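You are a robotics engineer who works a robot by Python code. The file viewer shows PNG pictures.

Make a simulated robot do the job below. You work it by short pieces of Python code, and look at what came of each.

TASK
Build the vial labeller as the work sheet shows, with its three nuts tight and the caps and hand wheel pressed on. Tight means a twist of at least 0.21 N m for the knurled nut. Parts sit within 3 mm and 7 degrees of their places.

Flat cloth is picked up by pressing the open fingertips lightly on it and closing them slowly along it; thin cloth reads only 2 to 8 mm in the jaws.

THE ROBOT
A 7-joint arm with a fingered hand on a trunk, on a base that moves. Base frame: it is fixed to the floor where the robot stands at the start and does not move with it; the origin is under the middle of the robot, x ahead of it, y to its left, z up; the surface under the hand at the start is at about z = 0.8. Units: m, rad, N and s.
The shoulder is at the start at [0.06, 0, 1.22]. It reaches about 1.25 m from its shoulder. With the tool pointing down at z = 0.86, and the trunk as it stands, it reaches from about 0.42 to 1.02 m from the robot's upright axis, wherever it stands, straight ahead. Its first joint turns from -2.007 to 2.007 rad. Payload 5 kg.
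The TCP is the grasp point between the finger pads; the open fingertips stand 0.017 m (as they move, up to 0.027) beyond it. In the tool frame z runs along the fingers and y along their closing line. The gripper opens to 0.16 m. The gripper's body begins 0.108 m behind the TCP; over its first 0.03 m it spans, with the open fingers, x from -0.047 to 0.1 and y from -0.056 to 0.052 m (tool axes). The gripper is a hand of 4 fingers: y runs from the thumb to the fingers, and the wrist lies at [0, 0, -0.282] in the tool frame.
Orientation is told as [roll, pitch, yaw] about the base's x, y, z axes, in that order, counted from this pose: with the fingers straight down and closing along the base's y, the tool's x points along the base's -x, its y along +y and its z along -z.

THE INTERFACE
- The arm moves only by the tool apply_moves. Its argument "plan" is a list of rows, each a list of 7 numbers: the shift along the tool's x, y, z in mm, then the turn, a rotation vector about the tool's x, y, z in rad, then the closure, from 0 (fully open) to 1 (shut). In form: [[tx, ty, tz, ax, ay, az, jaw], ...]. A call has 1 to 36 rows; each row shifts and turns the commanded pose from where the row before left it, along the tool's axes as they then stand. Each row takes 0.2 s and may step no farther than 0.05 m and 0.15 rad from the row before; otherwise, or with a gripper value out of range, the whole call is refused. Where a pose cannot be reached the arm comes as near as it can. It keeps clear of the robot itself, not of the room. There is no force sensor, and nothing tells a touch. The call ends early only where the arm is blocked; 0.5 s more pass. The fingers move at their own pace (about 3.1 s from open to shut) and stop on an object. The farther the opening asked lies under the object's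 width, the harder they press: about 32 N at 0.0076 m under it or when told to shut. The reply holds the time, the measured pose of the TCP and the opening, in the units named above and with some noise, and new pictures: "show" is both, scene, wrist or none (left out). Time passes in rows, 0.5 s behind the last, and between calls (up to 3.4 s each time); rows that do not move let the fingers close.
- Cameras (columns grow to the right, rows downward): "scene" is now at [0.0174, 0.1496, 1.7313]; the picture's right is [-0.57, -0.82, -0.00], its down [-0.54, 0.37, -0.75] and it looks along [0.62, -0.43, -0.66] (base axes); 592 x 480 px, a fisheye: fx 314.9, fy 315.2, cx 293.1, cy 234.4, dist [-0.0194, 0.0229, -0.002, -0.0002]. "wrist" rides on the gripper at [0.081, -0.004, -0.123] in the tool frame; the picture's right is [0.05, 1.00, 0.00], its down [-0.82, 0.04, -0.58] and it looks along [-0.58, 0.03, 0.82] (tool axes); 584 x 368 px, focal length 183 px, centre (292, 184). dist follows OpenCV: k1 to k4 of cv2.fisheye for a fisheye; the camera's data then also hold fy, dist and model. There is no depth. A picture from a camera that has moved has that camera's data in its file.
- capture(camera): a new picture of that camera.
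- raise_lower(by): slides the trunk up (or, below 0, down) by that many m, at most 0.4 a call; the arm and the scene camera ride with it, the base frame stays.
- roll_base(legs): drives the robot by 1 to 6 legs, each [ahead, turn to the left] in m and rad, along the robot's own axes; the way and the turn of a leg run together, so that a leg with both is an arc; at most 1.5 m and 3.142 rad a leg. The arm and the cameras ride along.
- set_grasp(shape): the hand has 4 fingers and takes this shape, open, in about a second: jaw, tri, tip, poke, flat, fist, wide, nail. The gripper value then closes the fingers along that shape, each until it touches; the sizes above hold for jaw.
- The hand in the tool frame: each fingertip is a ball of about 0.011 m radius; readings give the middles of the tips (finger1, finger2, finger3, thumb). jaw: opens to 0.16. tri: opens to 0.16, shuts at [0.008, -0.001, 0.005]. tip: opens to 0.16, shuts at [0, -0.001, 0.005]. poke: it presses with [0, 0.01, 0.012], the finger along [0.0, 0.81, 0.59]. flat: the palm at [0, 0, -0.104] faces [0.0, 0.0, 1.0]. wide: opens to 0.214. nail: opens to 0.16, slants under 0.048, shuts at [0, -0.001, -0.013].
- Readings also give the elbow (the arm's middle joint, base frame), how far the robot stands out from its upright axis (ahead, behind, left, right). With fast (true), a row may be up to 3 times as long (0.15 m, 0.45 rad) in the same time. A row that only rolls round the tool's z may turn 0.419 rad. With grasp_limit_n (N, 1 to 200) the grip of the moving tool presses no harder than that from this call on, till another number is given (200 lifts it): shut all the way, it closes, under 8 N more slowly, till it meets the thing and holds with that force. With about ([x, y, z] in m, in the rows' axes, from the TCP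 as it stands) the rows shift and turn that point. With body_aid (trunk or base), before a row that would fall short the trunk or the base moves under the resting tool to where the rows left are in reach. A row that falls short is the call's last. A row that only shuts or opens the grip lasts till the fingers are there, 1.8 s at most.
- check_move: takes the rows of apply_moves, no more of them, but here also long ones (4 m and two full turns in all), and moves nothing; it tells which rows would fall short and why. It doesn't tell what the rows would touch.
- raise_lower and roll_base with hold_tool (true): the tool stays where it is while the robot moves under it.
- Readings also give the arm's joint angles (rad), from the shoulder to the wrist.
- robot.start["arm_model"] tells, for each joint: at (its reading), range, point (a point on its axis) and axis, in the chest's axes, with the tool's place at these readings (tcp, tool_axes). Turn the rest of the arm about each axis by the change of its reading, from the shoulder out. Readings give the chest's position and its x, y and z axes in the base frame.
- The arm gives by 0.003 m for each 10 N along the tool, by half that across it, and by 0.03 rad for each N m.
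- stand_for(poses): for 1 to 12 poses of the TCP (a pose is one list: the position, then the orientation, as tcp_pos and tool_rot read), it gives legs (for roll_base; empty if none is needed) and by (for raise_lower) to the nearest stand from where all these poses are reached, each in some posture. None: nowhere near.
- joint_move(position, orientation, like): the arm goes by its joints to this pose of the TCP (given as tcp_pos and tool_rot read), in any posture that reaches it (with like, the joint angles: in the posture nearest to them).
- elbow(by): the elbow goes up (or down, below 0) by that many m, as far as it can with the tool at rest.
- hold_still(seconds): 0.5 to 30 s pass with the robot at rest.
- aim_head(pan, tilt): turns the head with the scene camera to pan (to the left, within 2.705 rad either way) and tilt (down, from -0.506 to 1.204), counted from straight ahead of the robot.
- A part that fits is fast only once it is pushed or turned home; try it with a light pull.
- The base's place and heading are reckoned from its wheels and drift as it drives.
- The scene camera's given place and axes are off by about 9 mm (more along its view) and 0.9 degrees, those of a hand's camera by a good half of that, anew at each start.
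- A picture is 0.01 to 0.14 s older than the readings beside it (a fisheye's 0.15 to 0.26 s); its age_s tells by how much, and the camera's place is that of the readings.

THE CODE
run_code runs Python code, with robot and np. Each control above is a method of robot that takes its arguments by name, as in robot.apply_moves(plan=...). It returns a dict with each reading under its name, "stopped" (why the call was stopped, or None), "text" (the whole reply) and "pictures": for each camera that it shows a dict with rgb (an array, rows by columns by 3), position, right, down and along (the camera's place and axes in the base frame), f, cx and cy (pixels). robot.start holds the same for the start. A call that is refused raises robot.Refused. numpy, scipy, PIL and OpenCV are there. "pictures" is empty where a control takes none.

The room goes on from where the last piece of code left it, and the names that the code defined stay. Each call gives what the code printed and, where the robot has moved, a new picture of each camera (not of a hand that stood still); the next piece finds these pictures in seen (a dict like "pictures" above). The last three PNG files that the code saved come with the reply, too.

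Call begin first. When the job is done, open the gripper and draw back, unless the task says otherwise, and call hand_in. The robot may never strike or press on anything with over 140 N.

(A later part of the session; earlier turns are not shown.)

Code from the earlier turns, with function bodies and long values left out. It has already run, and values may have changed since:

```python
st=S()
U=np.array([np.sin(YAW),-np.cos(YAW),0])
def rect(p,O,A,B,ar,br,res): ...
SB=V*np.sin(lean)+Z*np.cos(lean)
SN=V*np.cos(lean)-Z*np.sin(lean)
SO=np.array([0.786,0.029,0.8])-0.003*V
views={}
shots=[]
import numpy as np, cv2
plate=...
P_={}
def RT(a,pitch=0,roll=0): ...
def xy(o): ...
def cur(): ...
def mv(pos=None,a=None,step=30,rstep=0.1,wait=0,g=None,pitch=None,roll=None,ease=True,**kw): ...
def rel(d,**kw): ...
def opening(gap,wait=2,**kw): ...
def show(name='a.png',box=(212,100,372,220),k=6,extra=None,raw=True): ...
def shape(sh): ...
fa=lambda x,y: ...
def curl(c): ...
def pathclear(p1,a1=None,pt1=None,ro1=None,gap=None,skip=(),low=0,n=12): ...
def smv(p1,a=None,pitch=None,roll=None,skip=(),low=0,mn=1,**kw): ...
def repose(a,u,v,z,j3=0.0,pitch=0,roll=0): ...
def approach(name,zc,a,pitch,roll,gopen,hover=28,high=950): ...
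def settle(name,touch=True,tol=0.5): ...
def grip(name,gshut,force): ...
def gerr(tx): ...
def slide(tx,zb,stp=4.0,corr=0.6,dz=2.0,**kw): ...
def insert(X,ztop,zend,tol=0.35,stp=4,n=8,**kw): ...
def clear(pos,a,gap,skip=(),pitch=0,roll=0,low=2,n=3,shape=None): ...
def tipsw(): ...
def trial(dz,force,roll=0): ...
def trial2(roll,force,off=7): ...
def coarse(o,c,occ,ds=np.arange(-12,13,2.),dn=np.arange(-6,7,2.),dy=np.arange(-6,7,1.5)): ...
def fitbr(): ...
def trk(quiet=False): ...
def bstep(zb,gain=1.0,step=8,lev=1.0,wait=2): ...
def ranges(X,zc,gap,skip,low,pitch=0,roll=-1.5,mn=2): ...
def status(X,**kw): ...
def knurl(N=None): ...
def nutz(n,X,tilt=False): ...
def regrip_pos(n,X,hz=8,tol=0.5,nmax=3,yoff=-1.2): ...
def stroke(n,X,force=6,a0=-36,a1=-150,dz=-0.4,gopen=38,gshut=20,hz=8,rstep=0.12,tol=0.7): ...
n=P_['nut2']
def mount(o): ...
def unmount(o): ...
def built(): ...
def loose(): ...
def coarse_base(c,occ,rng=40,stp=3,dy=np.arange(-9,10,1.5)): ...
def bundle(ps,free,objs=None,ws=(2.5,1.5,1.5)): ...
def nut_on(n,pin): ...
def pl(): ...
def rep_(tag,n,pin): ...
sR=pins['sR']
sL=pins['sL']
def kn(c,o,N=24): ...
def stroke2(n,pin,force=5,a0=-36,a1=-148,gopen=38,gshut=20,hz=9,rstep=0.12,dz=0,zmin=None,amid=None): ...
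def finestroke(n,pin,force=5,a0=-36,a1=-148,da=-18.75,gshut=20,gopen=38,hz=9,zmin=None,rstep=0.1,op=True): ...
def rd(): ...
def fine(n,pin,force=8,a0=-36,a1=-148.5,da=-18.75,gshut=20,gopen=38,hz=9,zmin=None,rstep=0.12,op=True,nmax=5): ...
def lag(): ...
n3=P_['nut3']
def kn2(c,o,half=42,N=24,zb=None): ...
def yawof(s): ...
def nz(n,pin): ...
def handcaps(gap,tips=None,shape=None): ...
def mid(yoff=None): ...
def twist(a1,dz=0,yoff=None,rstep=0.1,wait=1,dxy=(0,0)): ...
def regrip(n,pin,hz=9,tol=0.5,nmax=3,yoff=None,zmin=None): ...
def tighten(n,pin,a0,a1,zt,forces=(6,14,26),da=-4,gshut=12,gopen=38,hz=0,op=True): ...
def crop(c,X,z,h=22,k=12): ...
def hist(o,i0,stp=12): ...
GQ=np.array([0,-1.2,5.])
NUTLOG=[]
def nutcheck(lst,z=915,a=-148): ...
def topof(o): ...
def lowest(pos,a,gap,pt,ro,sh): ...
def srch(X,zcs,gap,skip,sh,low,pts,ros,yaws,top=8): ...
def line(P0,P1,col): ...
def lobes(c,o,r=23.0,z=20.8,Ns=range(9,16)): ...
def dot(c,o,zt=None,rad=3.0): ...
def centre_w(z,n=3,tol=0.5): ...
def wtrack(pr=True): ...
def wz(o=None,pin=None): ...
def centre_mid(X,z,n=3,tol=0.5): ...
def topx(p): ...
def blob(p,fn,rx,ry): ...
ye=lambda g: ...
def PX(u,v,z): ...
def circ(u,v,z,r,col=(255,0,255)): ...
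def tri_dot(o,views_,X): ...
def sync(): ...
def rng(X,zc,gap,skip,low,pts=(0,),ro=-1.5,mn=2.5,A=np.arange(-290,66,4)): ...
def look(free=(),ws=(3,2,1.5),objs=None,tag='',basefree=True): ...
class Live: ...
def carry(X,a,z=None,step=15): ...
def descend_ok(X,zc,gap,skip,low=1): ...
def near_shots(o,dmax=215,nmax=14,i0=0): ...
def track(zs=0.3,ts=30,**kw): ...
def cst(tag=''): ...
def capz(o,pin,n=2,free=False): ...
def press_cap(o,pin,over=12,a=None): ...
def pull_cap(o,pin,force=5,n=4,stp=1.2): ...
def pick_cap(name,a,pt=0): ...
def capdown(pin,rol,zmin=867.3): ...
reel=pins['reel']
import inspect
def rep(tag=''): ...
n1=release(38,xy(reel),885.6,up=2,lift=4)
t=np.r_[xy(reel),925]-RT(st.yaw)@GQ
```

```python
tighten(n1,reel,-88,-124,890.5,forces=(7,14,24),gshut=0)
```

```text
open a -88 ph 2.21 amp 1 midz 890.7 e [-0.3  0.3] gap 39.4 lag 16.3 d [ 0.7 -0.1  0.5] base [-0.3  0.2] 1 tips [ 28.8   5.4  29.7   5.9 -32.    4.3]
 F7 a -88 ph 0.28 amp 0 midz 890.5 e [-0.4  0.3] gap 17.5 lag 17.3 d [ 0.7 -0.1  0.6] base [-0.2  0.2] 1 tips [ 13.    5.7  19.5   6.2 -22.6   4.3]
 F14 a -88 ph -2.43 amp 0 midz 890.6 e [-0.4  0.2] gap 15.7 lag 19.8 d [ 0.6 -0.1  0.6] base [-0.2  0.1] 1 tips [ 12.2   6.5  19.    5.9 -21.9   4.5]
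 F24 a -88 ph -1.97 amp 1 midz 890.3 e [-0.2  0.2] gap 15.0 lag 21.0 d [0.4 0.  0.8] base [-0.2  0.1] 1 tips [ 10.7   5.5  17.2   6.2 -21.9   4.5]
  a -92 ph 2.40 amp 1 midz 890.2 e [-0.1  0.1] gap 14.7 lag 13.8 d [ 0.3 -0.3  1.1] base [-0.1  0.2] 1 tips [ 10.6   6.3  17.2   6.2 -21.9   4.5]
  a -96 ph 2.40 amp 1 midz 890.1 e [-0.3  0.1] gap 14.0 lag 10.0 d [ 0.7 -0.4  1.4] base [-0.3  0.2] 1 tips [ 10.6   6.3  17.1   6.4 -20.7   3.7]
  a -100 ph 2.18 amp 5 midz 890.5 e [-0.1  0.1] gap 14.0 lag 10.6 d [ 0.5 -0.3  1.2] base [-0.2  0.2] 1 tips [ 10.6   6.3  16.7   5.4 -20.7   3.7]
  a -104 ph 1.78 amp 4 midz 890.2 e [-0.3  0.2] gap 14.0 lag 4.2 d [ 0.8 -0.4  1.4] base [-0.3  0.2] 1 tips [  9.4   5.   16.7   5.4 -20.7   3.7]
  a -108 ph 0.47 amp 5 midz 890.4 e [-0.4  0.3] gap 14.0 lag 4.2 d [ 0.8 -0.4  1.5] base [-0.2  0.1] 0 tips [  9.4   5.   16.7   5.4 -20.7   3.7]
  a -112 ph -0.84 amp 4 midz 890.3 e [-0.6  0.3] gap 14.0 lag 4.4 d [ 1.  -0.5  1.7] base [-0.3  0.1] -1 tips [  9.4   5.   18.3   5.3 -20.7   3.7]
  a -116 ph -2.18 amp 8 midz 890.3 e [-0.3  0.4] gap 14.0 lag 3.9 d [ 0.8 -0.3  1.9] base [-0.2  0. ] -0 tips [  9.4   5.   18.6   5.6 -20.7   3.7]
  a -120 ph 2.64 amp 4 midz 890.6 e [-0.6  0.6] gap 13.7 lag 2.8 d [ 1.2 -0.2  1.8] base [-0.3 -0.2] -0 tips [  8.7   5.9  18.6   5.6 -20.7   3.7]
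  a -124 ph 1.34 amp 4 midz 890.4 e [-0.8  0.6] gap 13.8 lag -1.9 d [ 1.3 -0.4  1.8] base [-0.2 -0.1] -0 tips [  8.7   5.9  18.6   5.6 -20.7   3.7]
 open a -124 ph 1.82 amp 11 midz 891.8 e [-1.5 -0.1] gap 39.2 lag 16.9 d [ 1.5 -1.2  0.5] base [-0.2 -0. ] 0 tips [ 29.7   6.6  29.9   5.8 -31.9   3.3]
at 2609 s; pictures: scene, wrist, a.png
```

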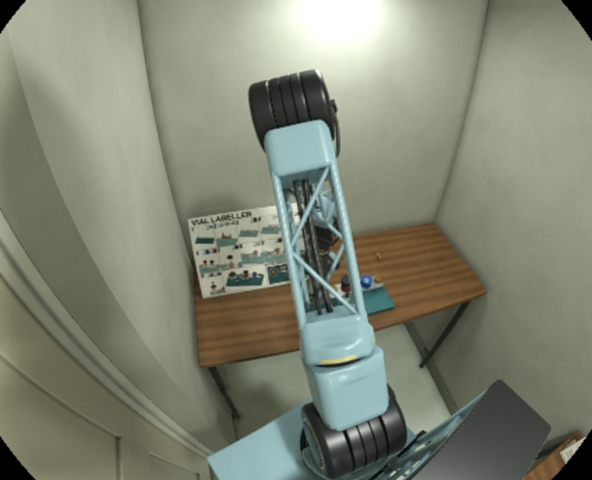

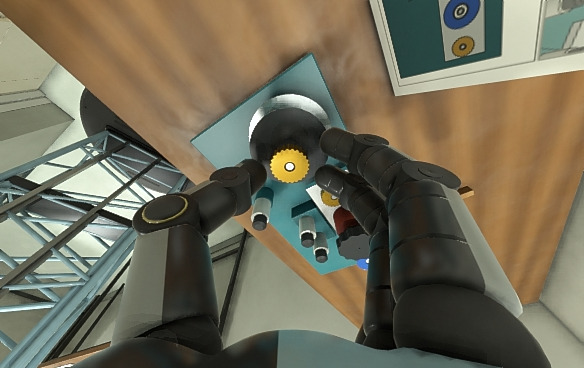

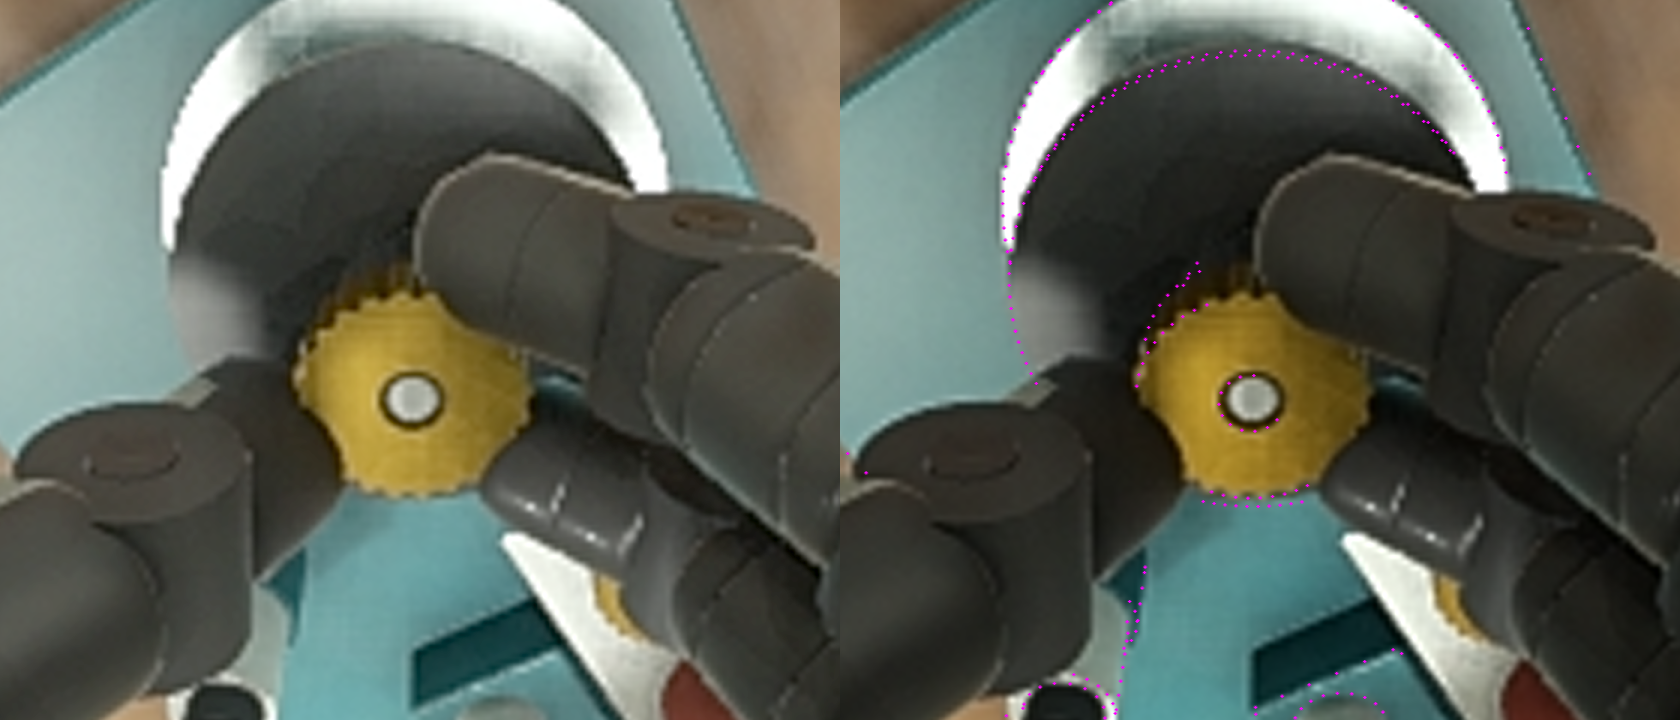

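```python
sync();rel([0,0,65],step=10,wait=1)
opening(160,wait=2);shape('tip');opening(60,wait=3,grasp_limit_n=5);GQ[:]=[0,-1.2,5];sync()
zs=(n.p['z'],n3.p['z'],n1.p['z'])
nutcheck([(n3,sL),(n,sR)],z=935) if False else None
smv([*cur()[:2],945],a=-148,step=15)
nutcheck([(n1,reel)],z=945)
nutcheck([(n3,sL),(n,sR)],z=925)
n.p['z'],n3.p['z'],n1.p['z']=zs
print([(a,b,np.round(c,2).tolist()) for a,b,c,d in NUTLOG[-9:]])
```

```text
nut1 2620.8 [[882.53, 2.13, 13.74, 2.14, 50.73], [882.62, 2.15, 14.18, 2.14, 51.89]] plate [214.8 580. ] -4.5 q 0.27
nut3 2622.5 [[840.33, 2.91, 17.93, -3.08, 12.15], [840.05, 2.92, 17.18, -3.03, 10.56]] plate [214.7 580.3] -4.7 q 0.25
nut2 2624.8 [[840.79, 2.16, 17.78, 1.78, 11.41], [841.12, 2.14, 18.23, 1.81, 11.03]] plate [214.9 580.1] -5.7 q 0.31
[('nut2', 1563.9, [[842.06, 2.45, 20.68, 2.21, 14.1], [842.0, 2.43, 20.78, 2.21, 14.51]]), ('nut3', 1566.2, [[839.7, 3.0, 18.19, -3.14, 15.02], [839.63, 3.02, 19.02, -3.11, 15.16]]), ('nut2', 2183.3, [[841.91, 2.38, 16.71, 2.42, 13.46], [841.7, 2.38, 14.7, 2.39, 12.13]]), ('nut3', 2185.6, [[840.29, 2.95, 19.45, 3.05, 14.16], [839.77, 2.88, 16.11, 3.1, 11.3]]), ('nut1', 2620.8, [[882.53, 2.13, 13.74, 2.14, 50.73], [882.62, 2.15, 14.18, 2.14, 51.89]]), ('nut3', 2622.5, [[840.33, 2.91, 17.93, -3.08, 12.15], [840.05, 2.92, 17.18, -3.03, 10.56]]), ('nut2', 2624.8, [[840.79, 2.16, 17.78, 1.78, 11.41], [841.12, 2.14, 18.23, 1.81, 11.03]])]
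at 2625 s; pictures: scene, wrist
```

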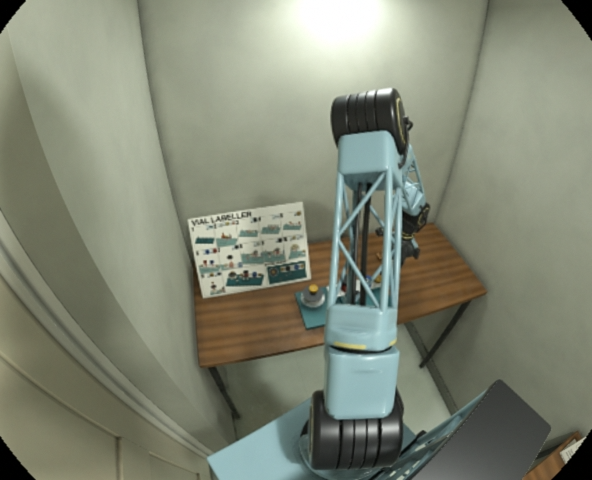

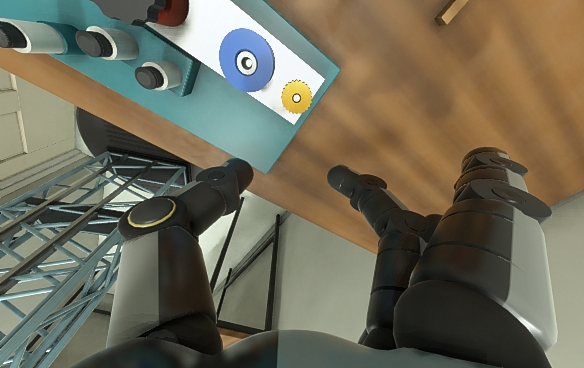

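```python
import os,glob
print(os.getcwd(),[(f,os.path.getsize(f)//1000) for f in sorted(glob.glob('*.png'),key=os.path.getmtime)])
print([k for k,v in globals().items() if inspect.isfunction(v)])
print({k:np.round(o.pose()[1],1).tolist() for k,o in P_.items()})
```

```text
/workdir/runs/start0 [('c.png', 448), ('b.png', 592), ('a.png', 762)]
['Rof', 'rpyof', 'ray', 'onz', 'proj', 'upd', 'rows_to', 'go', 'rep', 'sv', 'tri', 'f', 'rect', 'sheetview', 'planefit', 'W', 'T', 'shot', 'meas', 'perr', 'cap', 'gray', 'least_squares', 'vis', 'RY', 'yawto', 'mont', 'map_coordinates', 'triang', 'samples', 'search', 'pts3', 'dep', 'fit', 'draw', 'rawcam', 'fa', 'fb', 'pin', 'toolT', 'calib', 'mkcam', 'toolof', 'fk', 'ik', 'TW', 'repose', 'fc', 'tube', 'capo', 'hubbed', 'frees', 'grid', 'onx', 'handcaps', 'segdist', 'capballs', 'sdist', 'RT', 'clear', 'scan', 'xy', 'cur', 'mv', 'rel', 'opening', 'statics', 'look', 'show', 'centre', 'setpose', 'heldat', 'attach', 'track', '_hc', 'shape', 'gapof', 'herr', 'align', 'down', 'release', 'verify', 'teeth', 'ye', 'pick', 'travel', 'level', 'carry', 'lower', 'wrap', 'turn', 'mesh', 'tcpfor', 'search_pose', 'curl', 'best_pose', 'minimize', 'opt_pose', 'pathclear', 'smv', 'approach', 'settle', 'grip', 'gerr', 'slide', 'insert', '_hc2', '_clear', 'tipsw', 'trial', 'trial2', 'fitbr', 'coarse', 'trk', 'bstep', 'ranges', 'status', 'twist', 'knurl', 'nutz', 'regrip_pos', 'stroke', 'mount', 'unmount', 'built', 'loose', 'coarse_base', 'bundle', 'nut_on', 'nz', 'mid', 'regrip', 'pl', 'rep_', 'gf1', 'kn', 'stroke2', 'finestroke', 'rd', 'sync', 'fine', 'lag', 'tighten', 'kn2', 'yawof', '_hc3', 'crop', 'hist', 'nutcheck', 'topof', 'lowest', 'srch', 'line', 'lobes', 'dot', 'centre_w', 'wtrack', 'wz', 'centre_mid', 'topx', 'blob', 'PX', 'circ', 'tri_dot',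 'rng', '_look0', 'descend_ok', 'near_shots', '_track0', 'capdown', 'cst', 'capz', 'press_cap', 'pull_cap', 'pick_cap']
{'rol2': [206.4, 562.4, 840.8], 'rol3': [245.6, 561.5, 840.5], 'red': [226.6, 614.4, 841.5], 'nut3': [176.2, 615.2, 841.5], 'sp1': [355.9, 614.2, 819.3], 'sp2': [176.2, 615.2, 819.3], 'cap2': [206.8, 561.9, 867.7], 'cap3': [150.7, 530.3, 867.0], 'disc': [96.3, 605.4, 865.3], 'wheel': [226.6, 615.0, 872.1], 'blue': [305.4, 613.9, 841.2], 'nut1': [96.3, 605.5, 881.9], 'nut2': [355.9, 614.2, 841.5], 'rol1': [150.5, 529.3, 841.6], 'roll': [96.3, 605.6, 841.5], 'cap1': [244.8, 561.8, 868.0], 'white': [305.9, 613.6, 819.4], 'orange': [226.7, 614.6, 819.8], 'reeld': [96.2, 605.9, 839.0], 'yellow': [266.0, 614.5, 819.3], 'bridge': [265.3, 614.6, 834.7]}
at 2625 s; pictures: none, as the robot has not moved
```

```python
print(shots[0].keys());print([(i,s.get('tag')) for i,s in enumerate(shots[:40])])
print(SO,U,SB,SN)
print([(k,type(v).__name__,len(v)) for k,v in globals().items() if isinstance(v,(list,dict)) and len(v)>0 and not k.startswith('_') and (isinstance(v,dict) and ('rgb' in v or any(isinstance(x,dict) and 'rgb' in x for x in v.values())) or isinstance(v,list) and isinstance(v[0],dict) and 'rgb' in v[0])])
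```

```text
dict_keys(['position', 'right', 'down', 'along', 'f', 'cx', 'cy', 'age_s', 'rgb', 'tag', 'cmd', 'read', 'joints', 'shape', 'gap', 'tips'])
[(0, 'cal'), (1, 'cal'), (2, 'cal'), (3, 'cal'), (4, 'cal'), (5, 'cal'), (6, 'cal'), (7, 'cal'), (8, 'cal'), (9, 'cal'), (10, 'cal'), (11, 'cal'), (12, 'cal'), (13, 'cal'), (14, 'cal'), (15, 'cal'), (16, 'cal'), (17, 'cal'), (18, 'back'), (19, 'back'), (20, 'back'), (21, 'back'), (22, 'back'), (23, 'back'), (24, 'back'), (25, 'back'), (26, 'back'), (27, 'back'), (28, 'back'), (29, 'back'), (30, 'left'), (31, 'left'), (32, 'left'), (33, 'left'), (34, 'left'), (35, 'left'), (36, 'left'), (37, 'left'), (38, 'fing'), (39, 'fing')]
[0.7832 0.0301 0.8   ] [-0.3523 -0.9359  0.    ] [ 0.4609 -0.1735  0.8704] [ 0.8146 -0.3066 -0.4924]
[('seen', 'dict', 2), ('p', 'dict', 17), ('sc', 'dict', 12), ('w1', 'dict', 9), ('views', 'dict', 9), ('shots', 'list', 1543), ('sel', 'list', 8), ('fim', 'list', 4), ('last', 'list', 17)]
at 2625 s; pictures: none, as the robot has not moved
```

```python
print(list(views.keys()))
ar=(-0.25,0.25);br=(0.0,0.36);res=0.00022
a=np.arange(ar[0],ar[1],res);b=np.arange(br[1],br[0],-res)
# find extent from keys
ks=list(views.keys());print(ks)
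from PIL import Image
try:
    A_=np.array(ks,float);ar=(A_[:,0].min()-0.1,A_[:,0].max()+0.1);br=(A_[:,1].min()-0.08,A_[:,1].max()+0.08)
    a=np.arange(ar[0],ar[1],res);b=np.arange(br[1],br[0],-res);aa,bb=np.meshgrid(a,b)
    best=np.full(aa.shape,1e9);out=np.zeros(aa.shape+(3,),np.uint8)
    for k in ks:
        im=rect(views[k],SO,U,SB,ar,br,res);d=(aa-k[0])**2+(bb-k[1])**2;m=d<best;out[m]=im[m];best[m]=d[m]
    h=out.shape[0];Image.fromarray(out[:h*55//100]).save('b.png');Image.fromarray(out[h*45//100:]).save('c.png');print(out.shape)
except Exception as e: print(e)
```

```text
[(0.12, 0.225), (0.21, 0.225), (0.32, 0.225), (0.33, 0.125), (0.22, 0.125), (0.11, 0.125), (0.09, 0.045), (0.18, 0.045), (0.33, 0.045)]
[(0.12, 0.225), (0.21, 0.225), (0.32, 0.225), (0.33, 0.125), (0.22, 0.125), (0.11, 0.125), (0.09, 0.045), (0.18, 0.045), (0.33, 0.045)]
(1546, 2001, 3)
at 2625 s; pictures: none, as the robot has not moved
```

View /workdir/runs/start0/b.png

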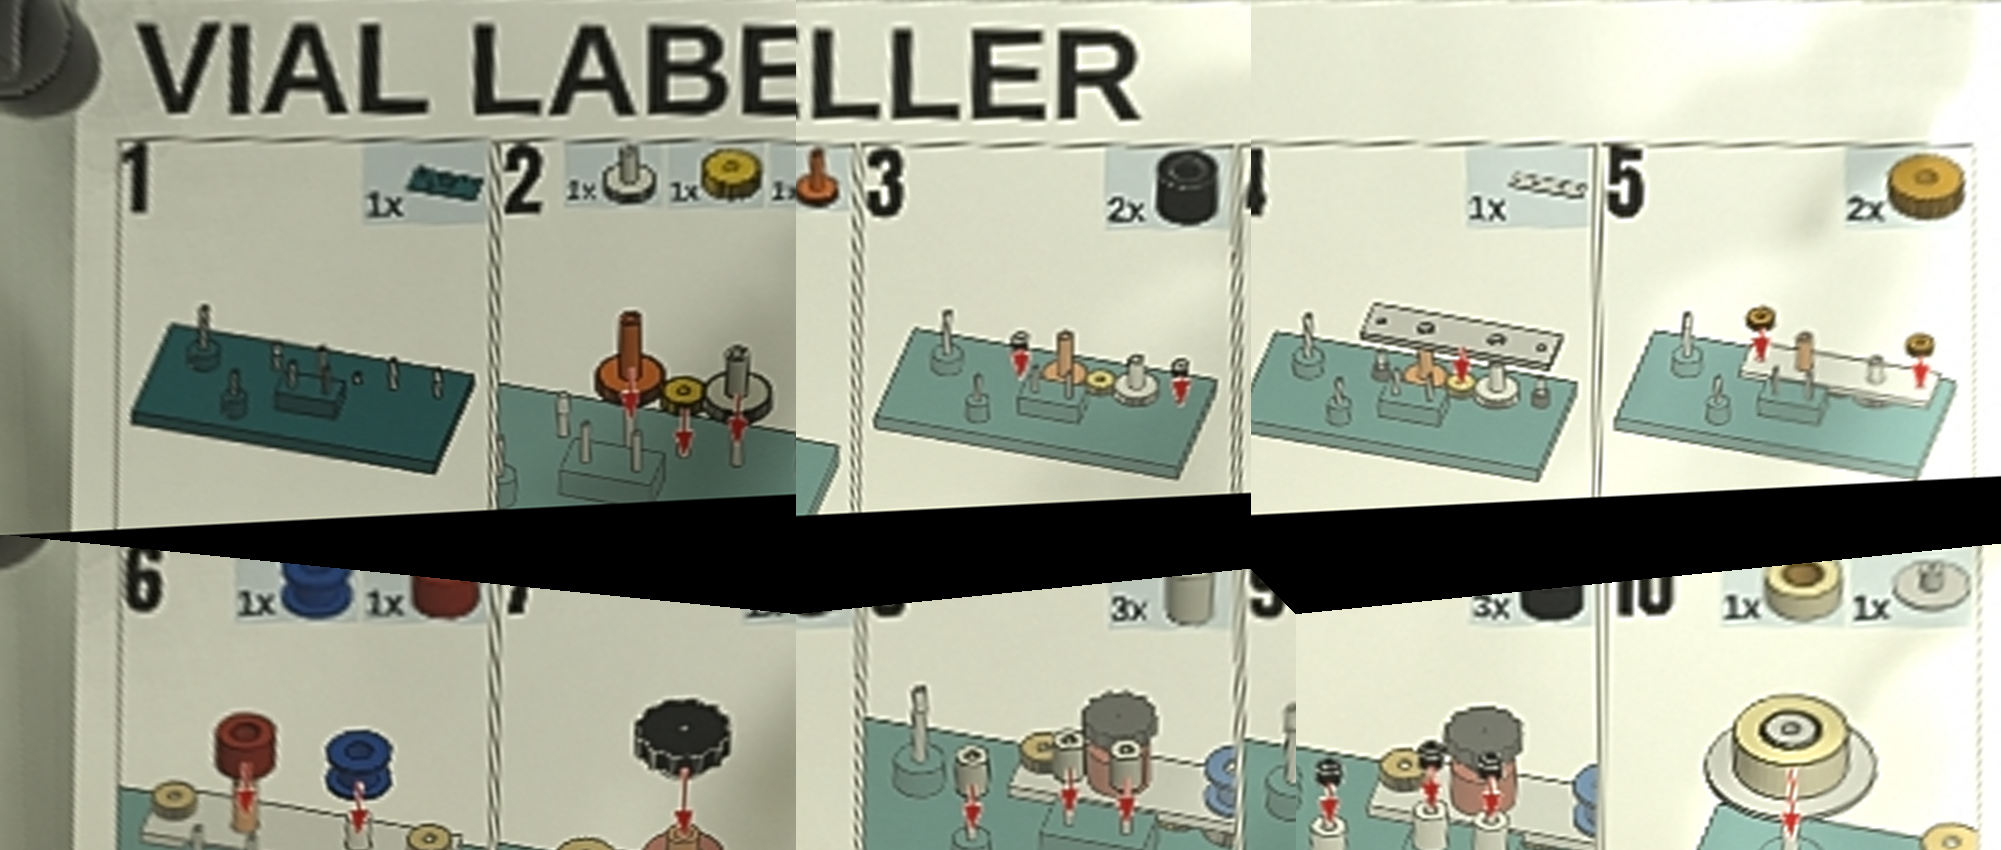

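View /workdir/runs/start0/c.png

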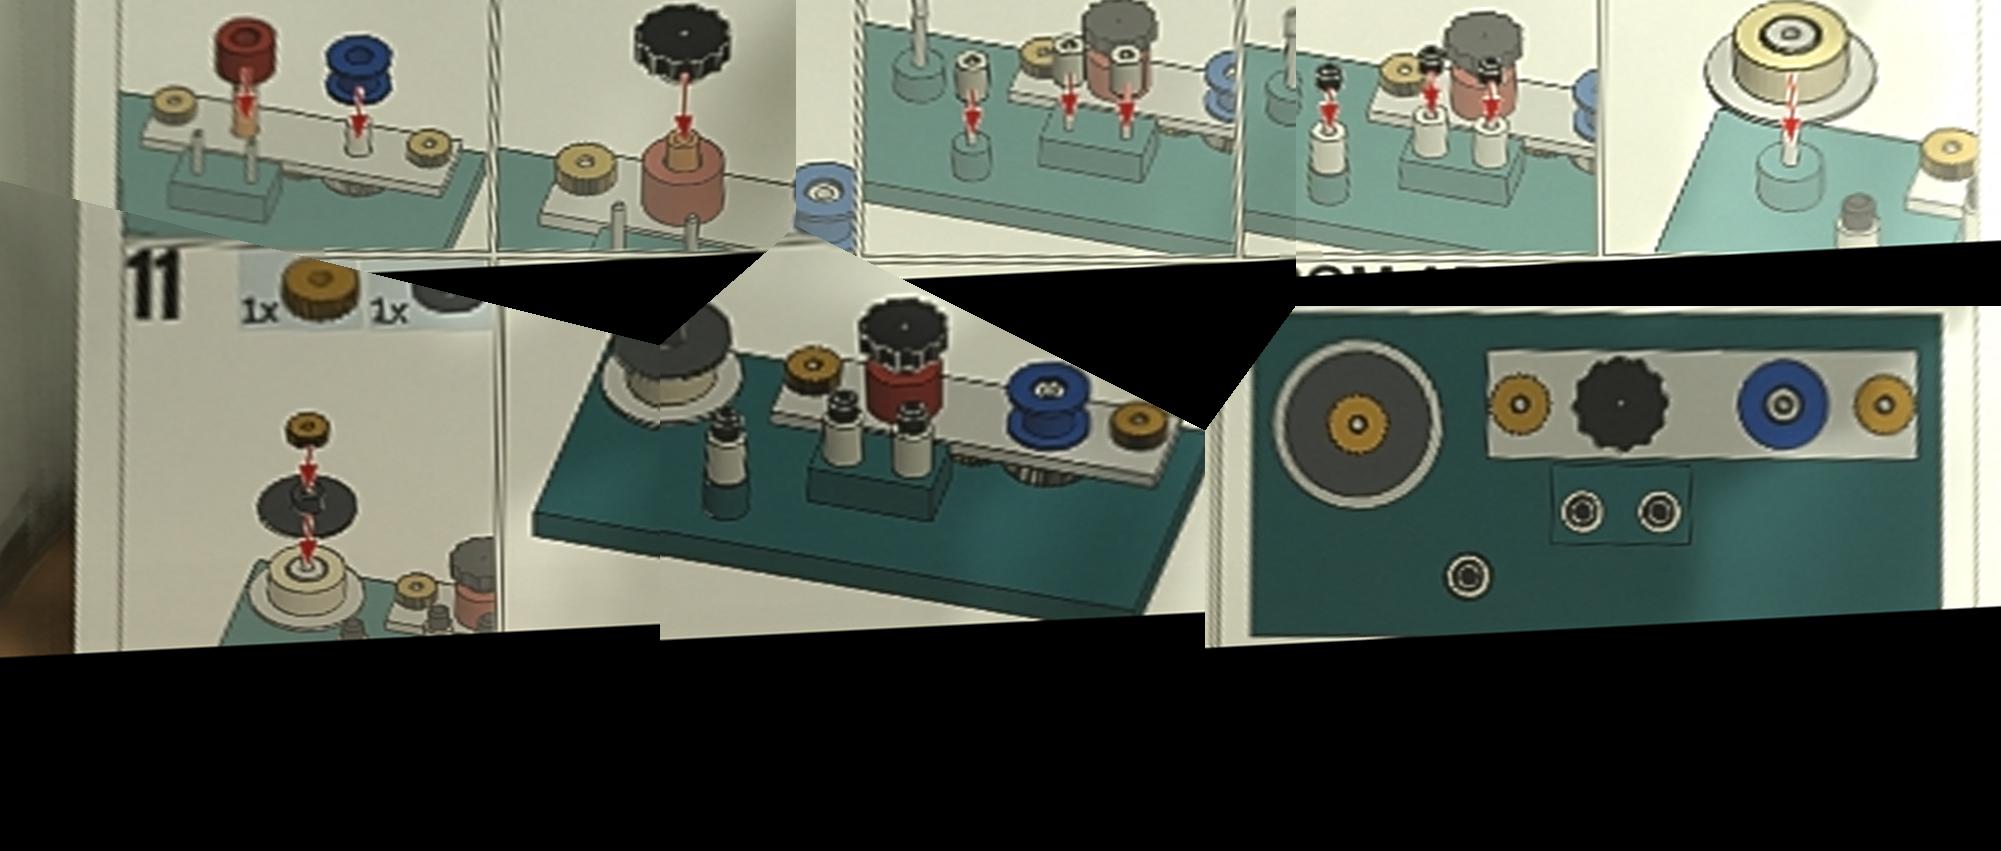

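```python
sync();smv([*cur()[:2],960],step=15);opening(150,wait=0)
smv([300,520,960],a=0,step=25,wait=1);sync()
FIN=[]
for u in (320,215,110):
    smv([u,535,925],a=0,pitch=-35,roll=0,step=20,rstep=0.08,wait=3,mn=10);c=look();FIN.append(c);print(pl(),st.r['joint angles'])
ims=[cv2.resize(c.rgb[:220,92:492],None,fx=4,fy=4,interpolation=cv2.INTER_CUBIC)[::-1,::-1] for c in FIN]
for nm,im in zip(('a.png','b.png','c.png'),ims): Image.fromarray(im).save(nm)
```

```text
plate [215.3 580.2] -6.2 q 0.33 [1.791, 0.777, 0.698, 2.309, -0.148, -0.19, -2.382]
plate [215.4 580.2] -6.4 q 0.36 [1.609, 0.724, 0.674, 2.468, 0.003, -0.387, -2.367]
plate [215.2 580.4] -6.6 q 0.38 [1.426, 0.707, 0.686, 2.564, 0.168, -0.545, -2.342]
at 2641 s; pictures: scene, wrist, a.png, b.png, c.png
```

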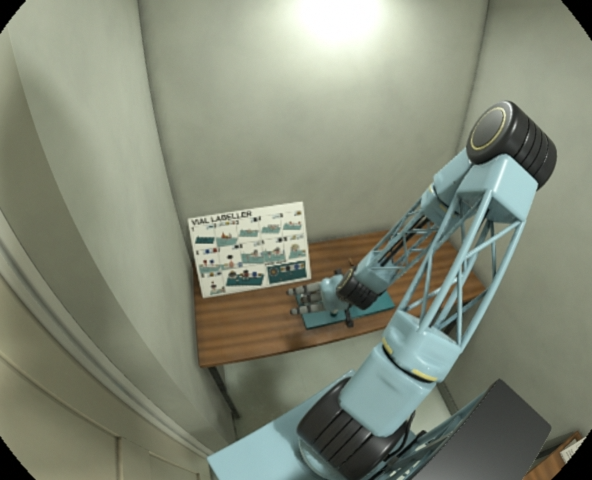

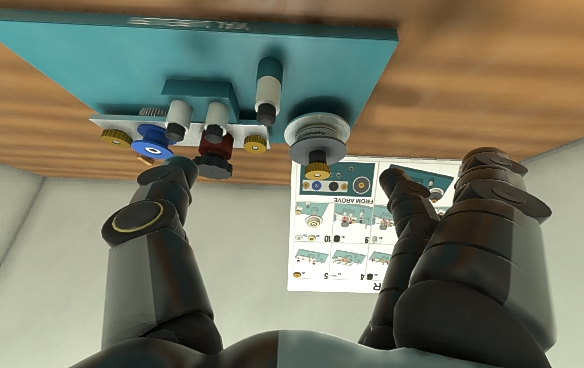

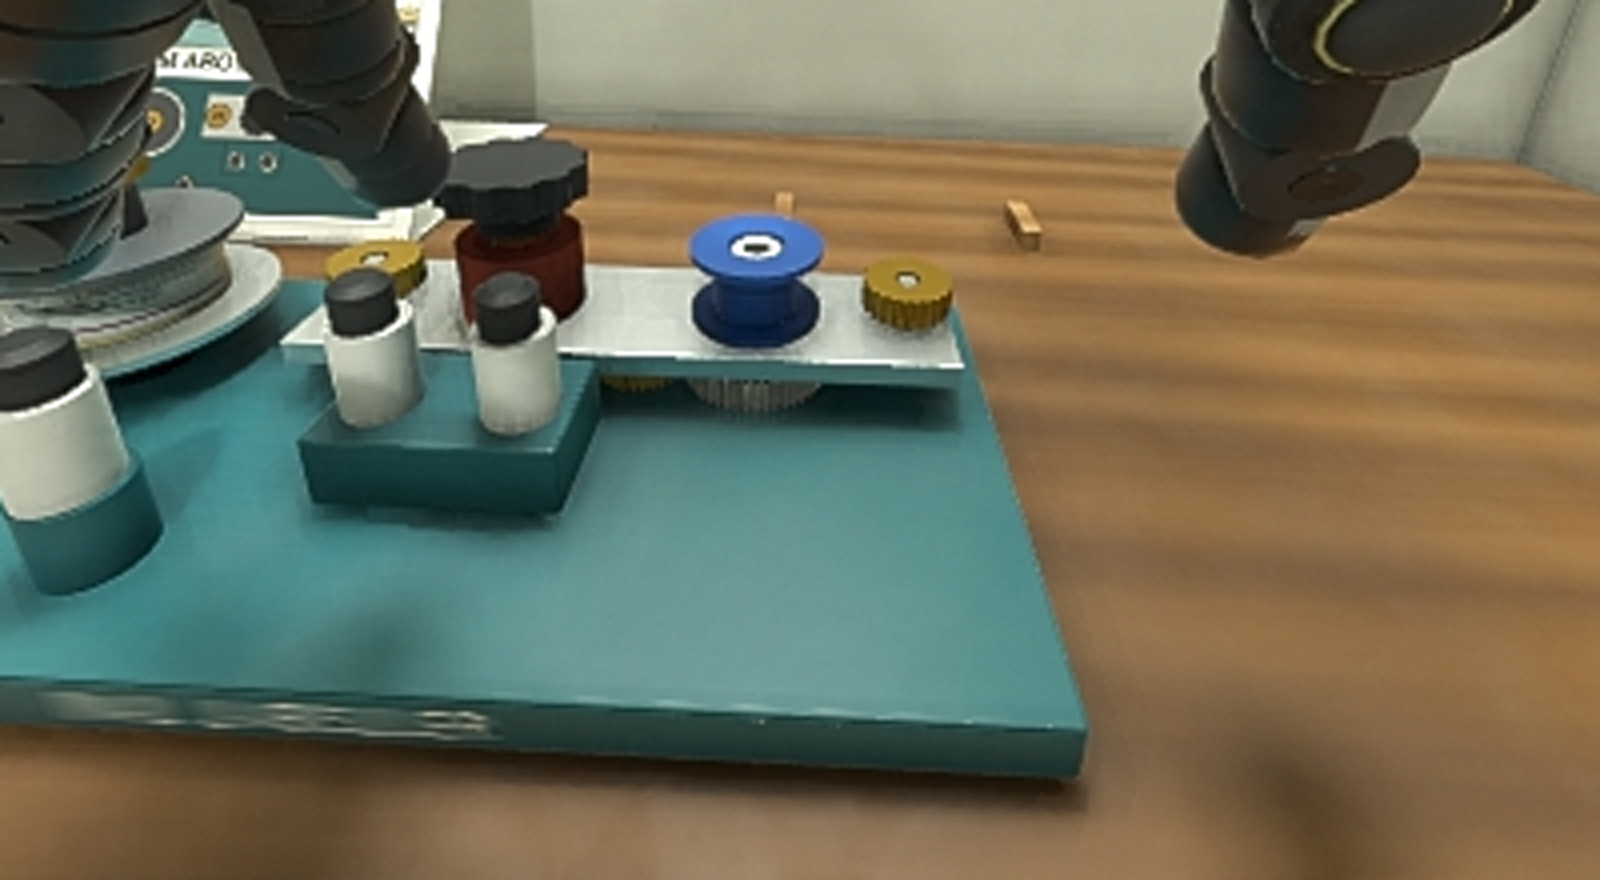

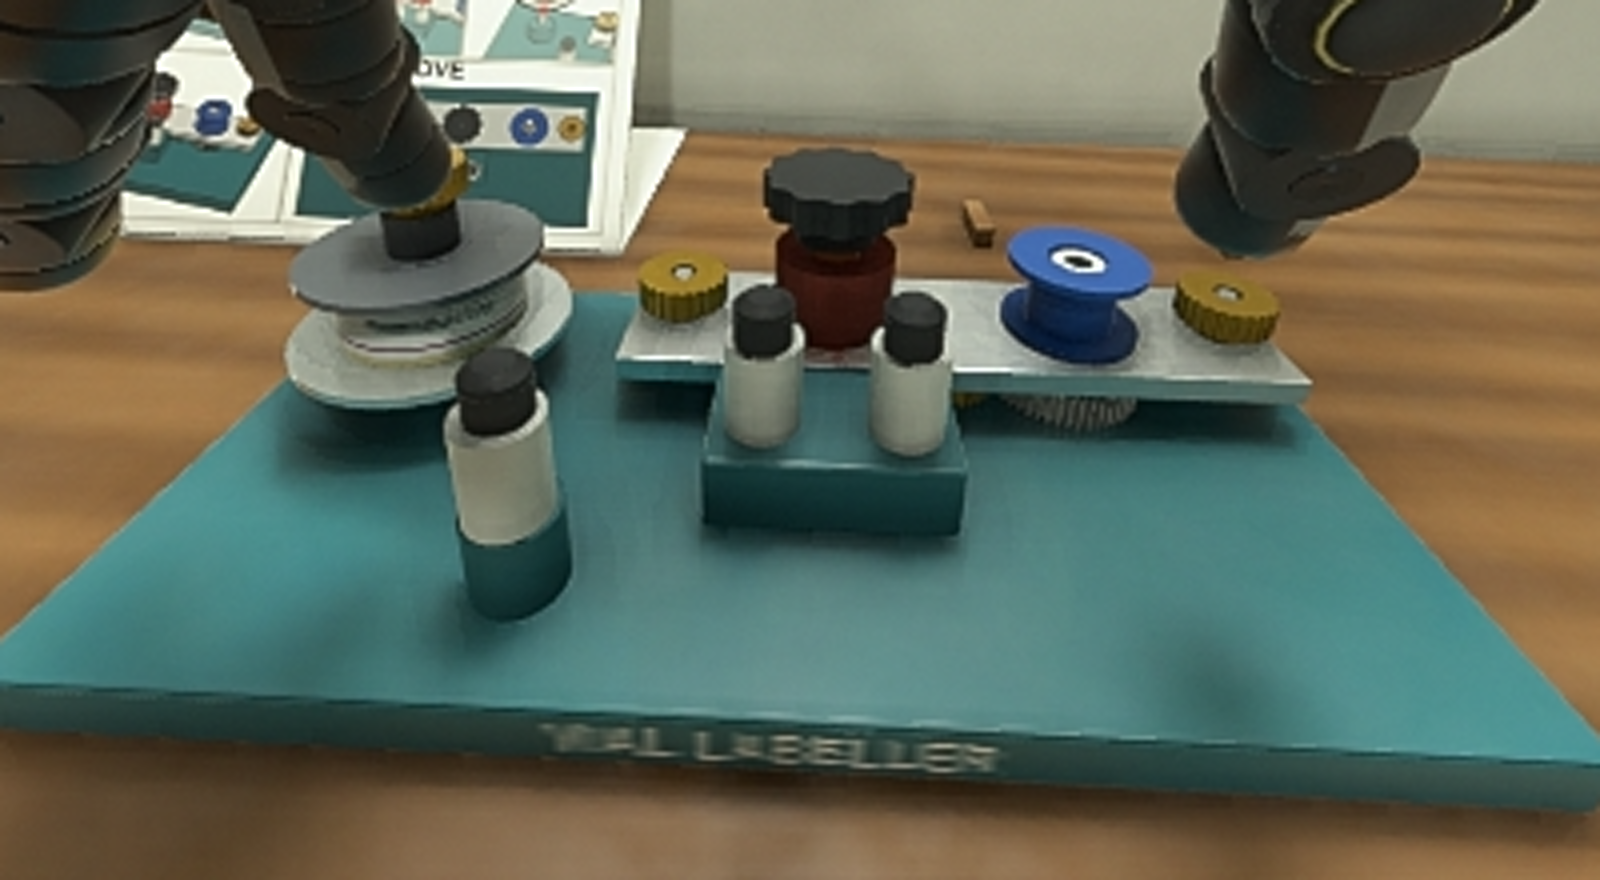

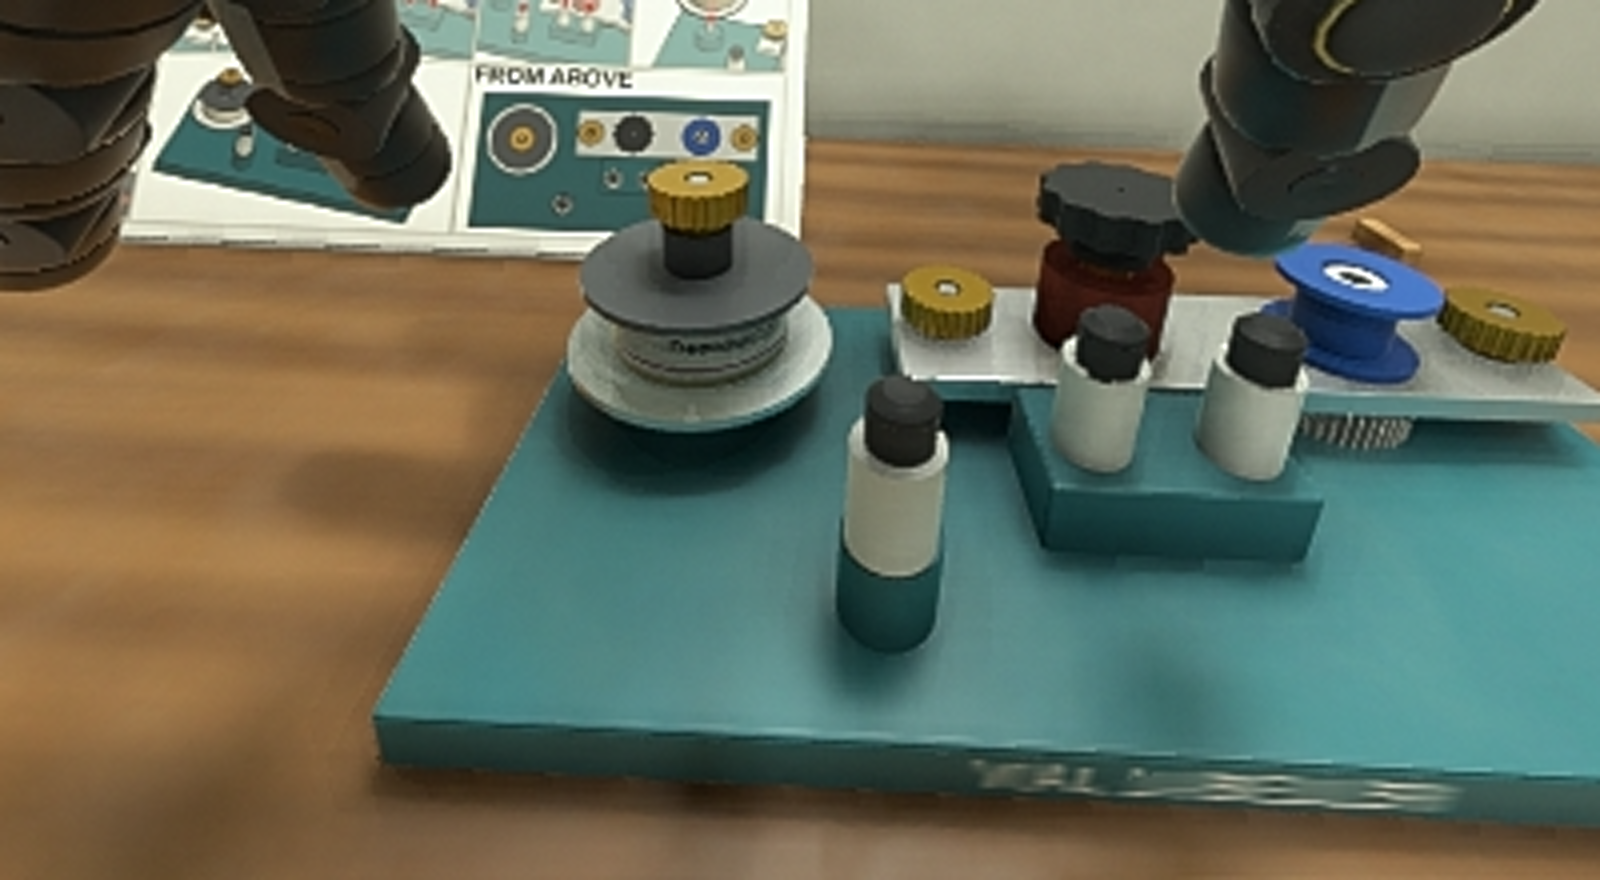

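```python
ims=[]
for k in [(0.18,0.045),(0.22,0.125)]:
    ims.append(rect(views[k],SO,U,SB,(0.10,0.27),(0.005,0.115),0.0001))
Image.fromarray(ims[0]).save('a.png');Image.fromarray(ims[1]).save('b.png')
print(plate.p)
for k in ('wheel','cap1','cap2','cap3','blue','red','nut1','nut2','nut3','rol1'):
    o=P_[k];print(k,np.round(o.at([0,0,o.p['h']]),1),{a:round(float(b),1) for a,b in o.p.items()})
```

```text
{'x': 215.16599830131992, 'y': 580.4018283080248, 'z': 818.1201498470697, 'tx': 0.0, 'ty': 0.0, 'yaw': -6.589405997172417, 'x0': -170.50054454440038, 'x1': 168.23347393272468, 'y0': -79.81400719211446, 'y1': 79.33960785841529, 'zb': -14}
wheel [226.9 615.3 892.9] {'x': 11.5, 'y': 35.0, 'z': 54.0, 'tx': 0.0, 'ty': 0.0, 'yaw': 4.0, 'r': 23.3, 'b': 9.5, 'h': 20.8}
cap1 [245.  562.  878.7] {'x': 30.0, 'y': -18.2, 'z': 49.9, 'tx': 0.0, 'ty': 0.0, 'yaw': 5.7, 'r': 7.8, 'h': 10.7, 'r2': 4.7, 'h2': 13.3}
cap2 [207.  562.2 878.4] {'x': -8.0, 'y': -18.3, 'z': 49.5, 'tx': 0.0, 'ty': 0.0, 'yaw': 5.5, 'r': 7.8, 'h': 10.7, 'r2': 4.7, 'h2': 13.3}
cap3 [150.9 530.6 877.7] {'x': -64.0, 'y': -50.2, 'z': 48.8, 'tx': 0.0, 'ty': 0.0, 'yaw': 5.2, 'r': 7.8, 'h': 10.7, 'r2': 4.7, 'h2': 13.3}
blue [305.7 614.1 866.8] {'x': 90.3, 'y': 34.3, 'z': 23.1, 'tx': 0.0, 'ty': 0.0, 'yaw': 3.5, 'r': 22.0, 'rc': 13.5, 't': 2.5, 'h': 25.6, 'ri': 8.8}
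red [226.9 614.7 866.8] {'x': 11.5, 'y': 34.4, 'z': 23.4, 'tx': 0.0, 'ty': 0.0, 'yaw': 5.5, 'r': 19.9, 'h': 25.3, 'ri': 8.7}
nut1 [ 96.5 605.9 895.9] {'x': -118.8, 'y': 24.7, 'z': 63.7, 'tx': 0.0, 'ty': 0.0, 'yaw': 5.7, 'r': 14.6, 'h': 14.0, 'ri': 4.1, 'b': 2.5}
nut2 [356.2 614.4 855.5] {'x': 140.8, 'y': 34.9, 'z': 23.4, 'tx': 0.0, 'ty': 0.0, 'yaw': 2.1, 'r': 14.6, 'h': 14.0, 'ri': 4.3, 'b': 4.5}
nut3 [176.5 615.5 855.5] {'x': -38.9, 'y': 34.8, 'z': 23.4, 'tx': 0.0, 'ty': 0.0, 'yaw': 4.6, 'r': 14.6, 'h': 14.0, 'ri': 4.1, 'b': 2.5}
rol1 [150.7 529.7 866.5] {'x': -64.1, 'y': -51.1, 'z': 23.5, 'tx': 0.0, 'ty': 0.0, 'yaw': 3.8, 'r': 10.6, 'h': 24.9, 'ri': 3.4}
at 2641 s; pictures: a.png, b.png
```

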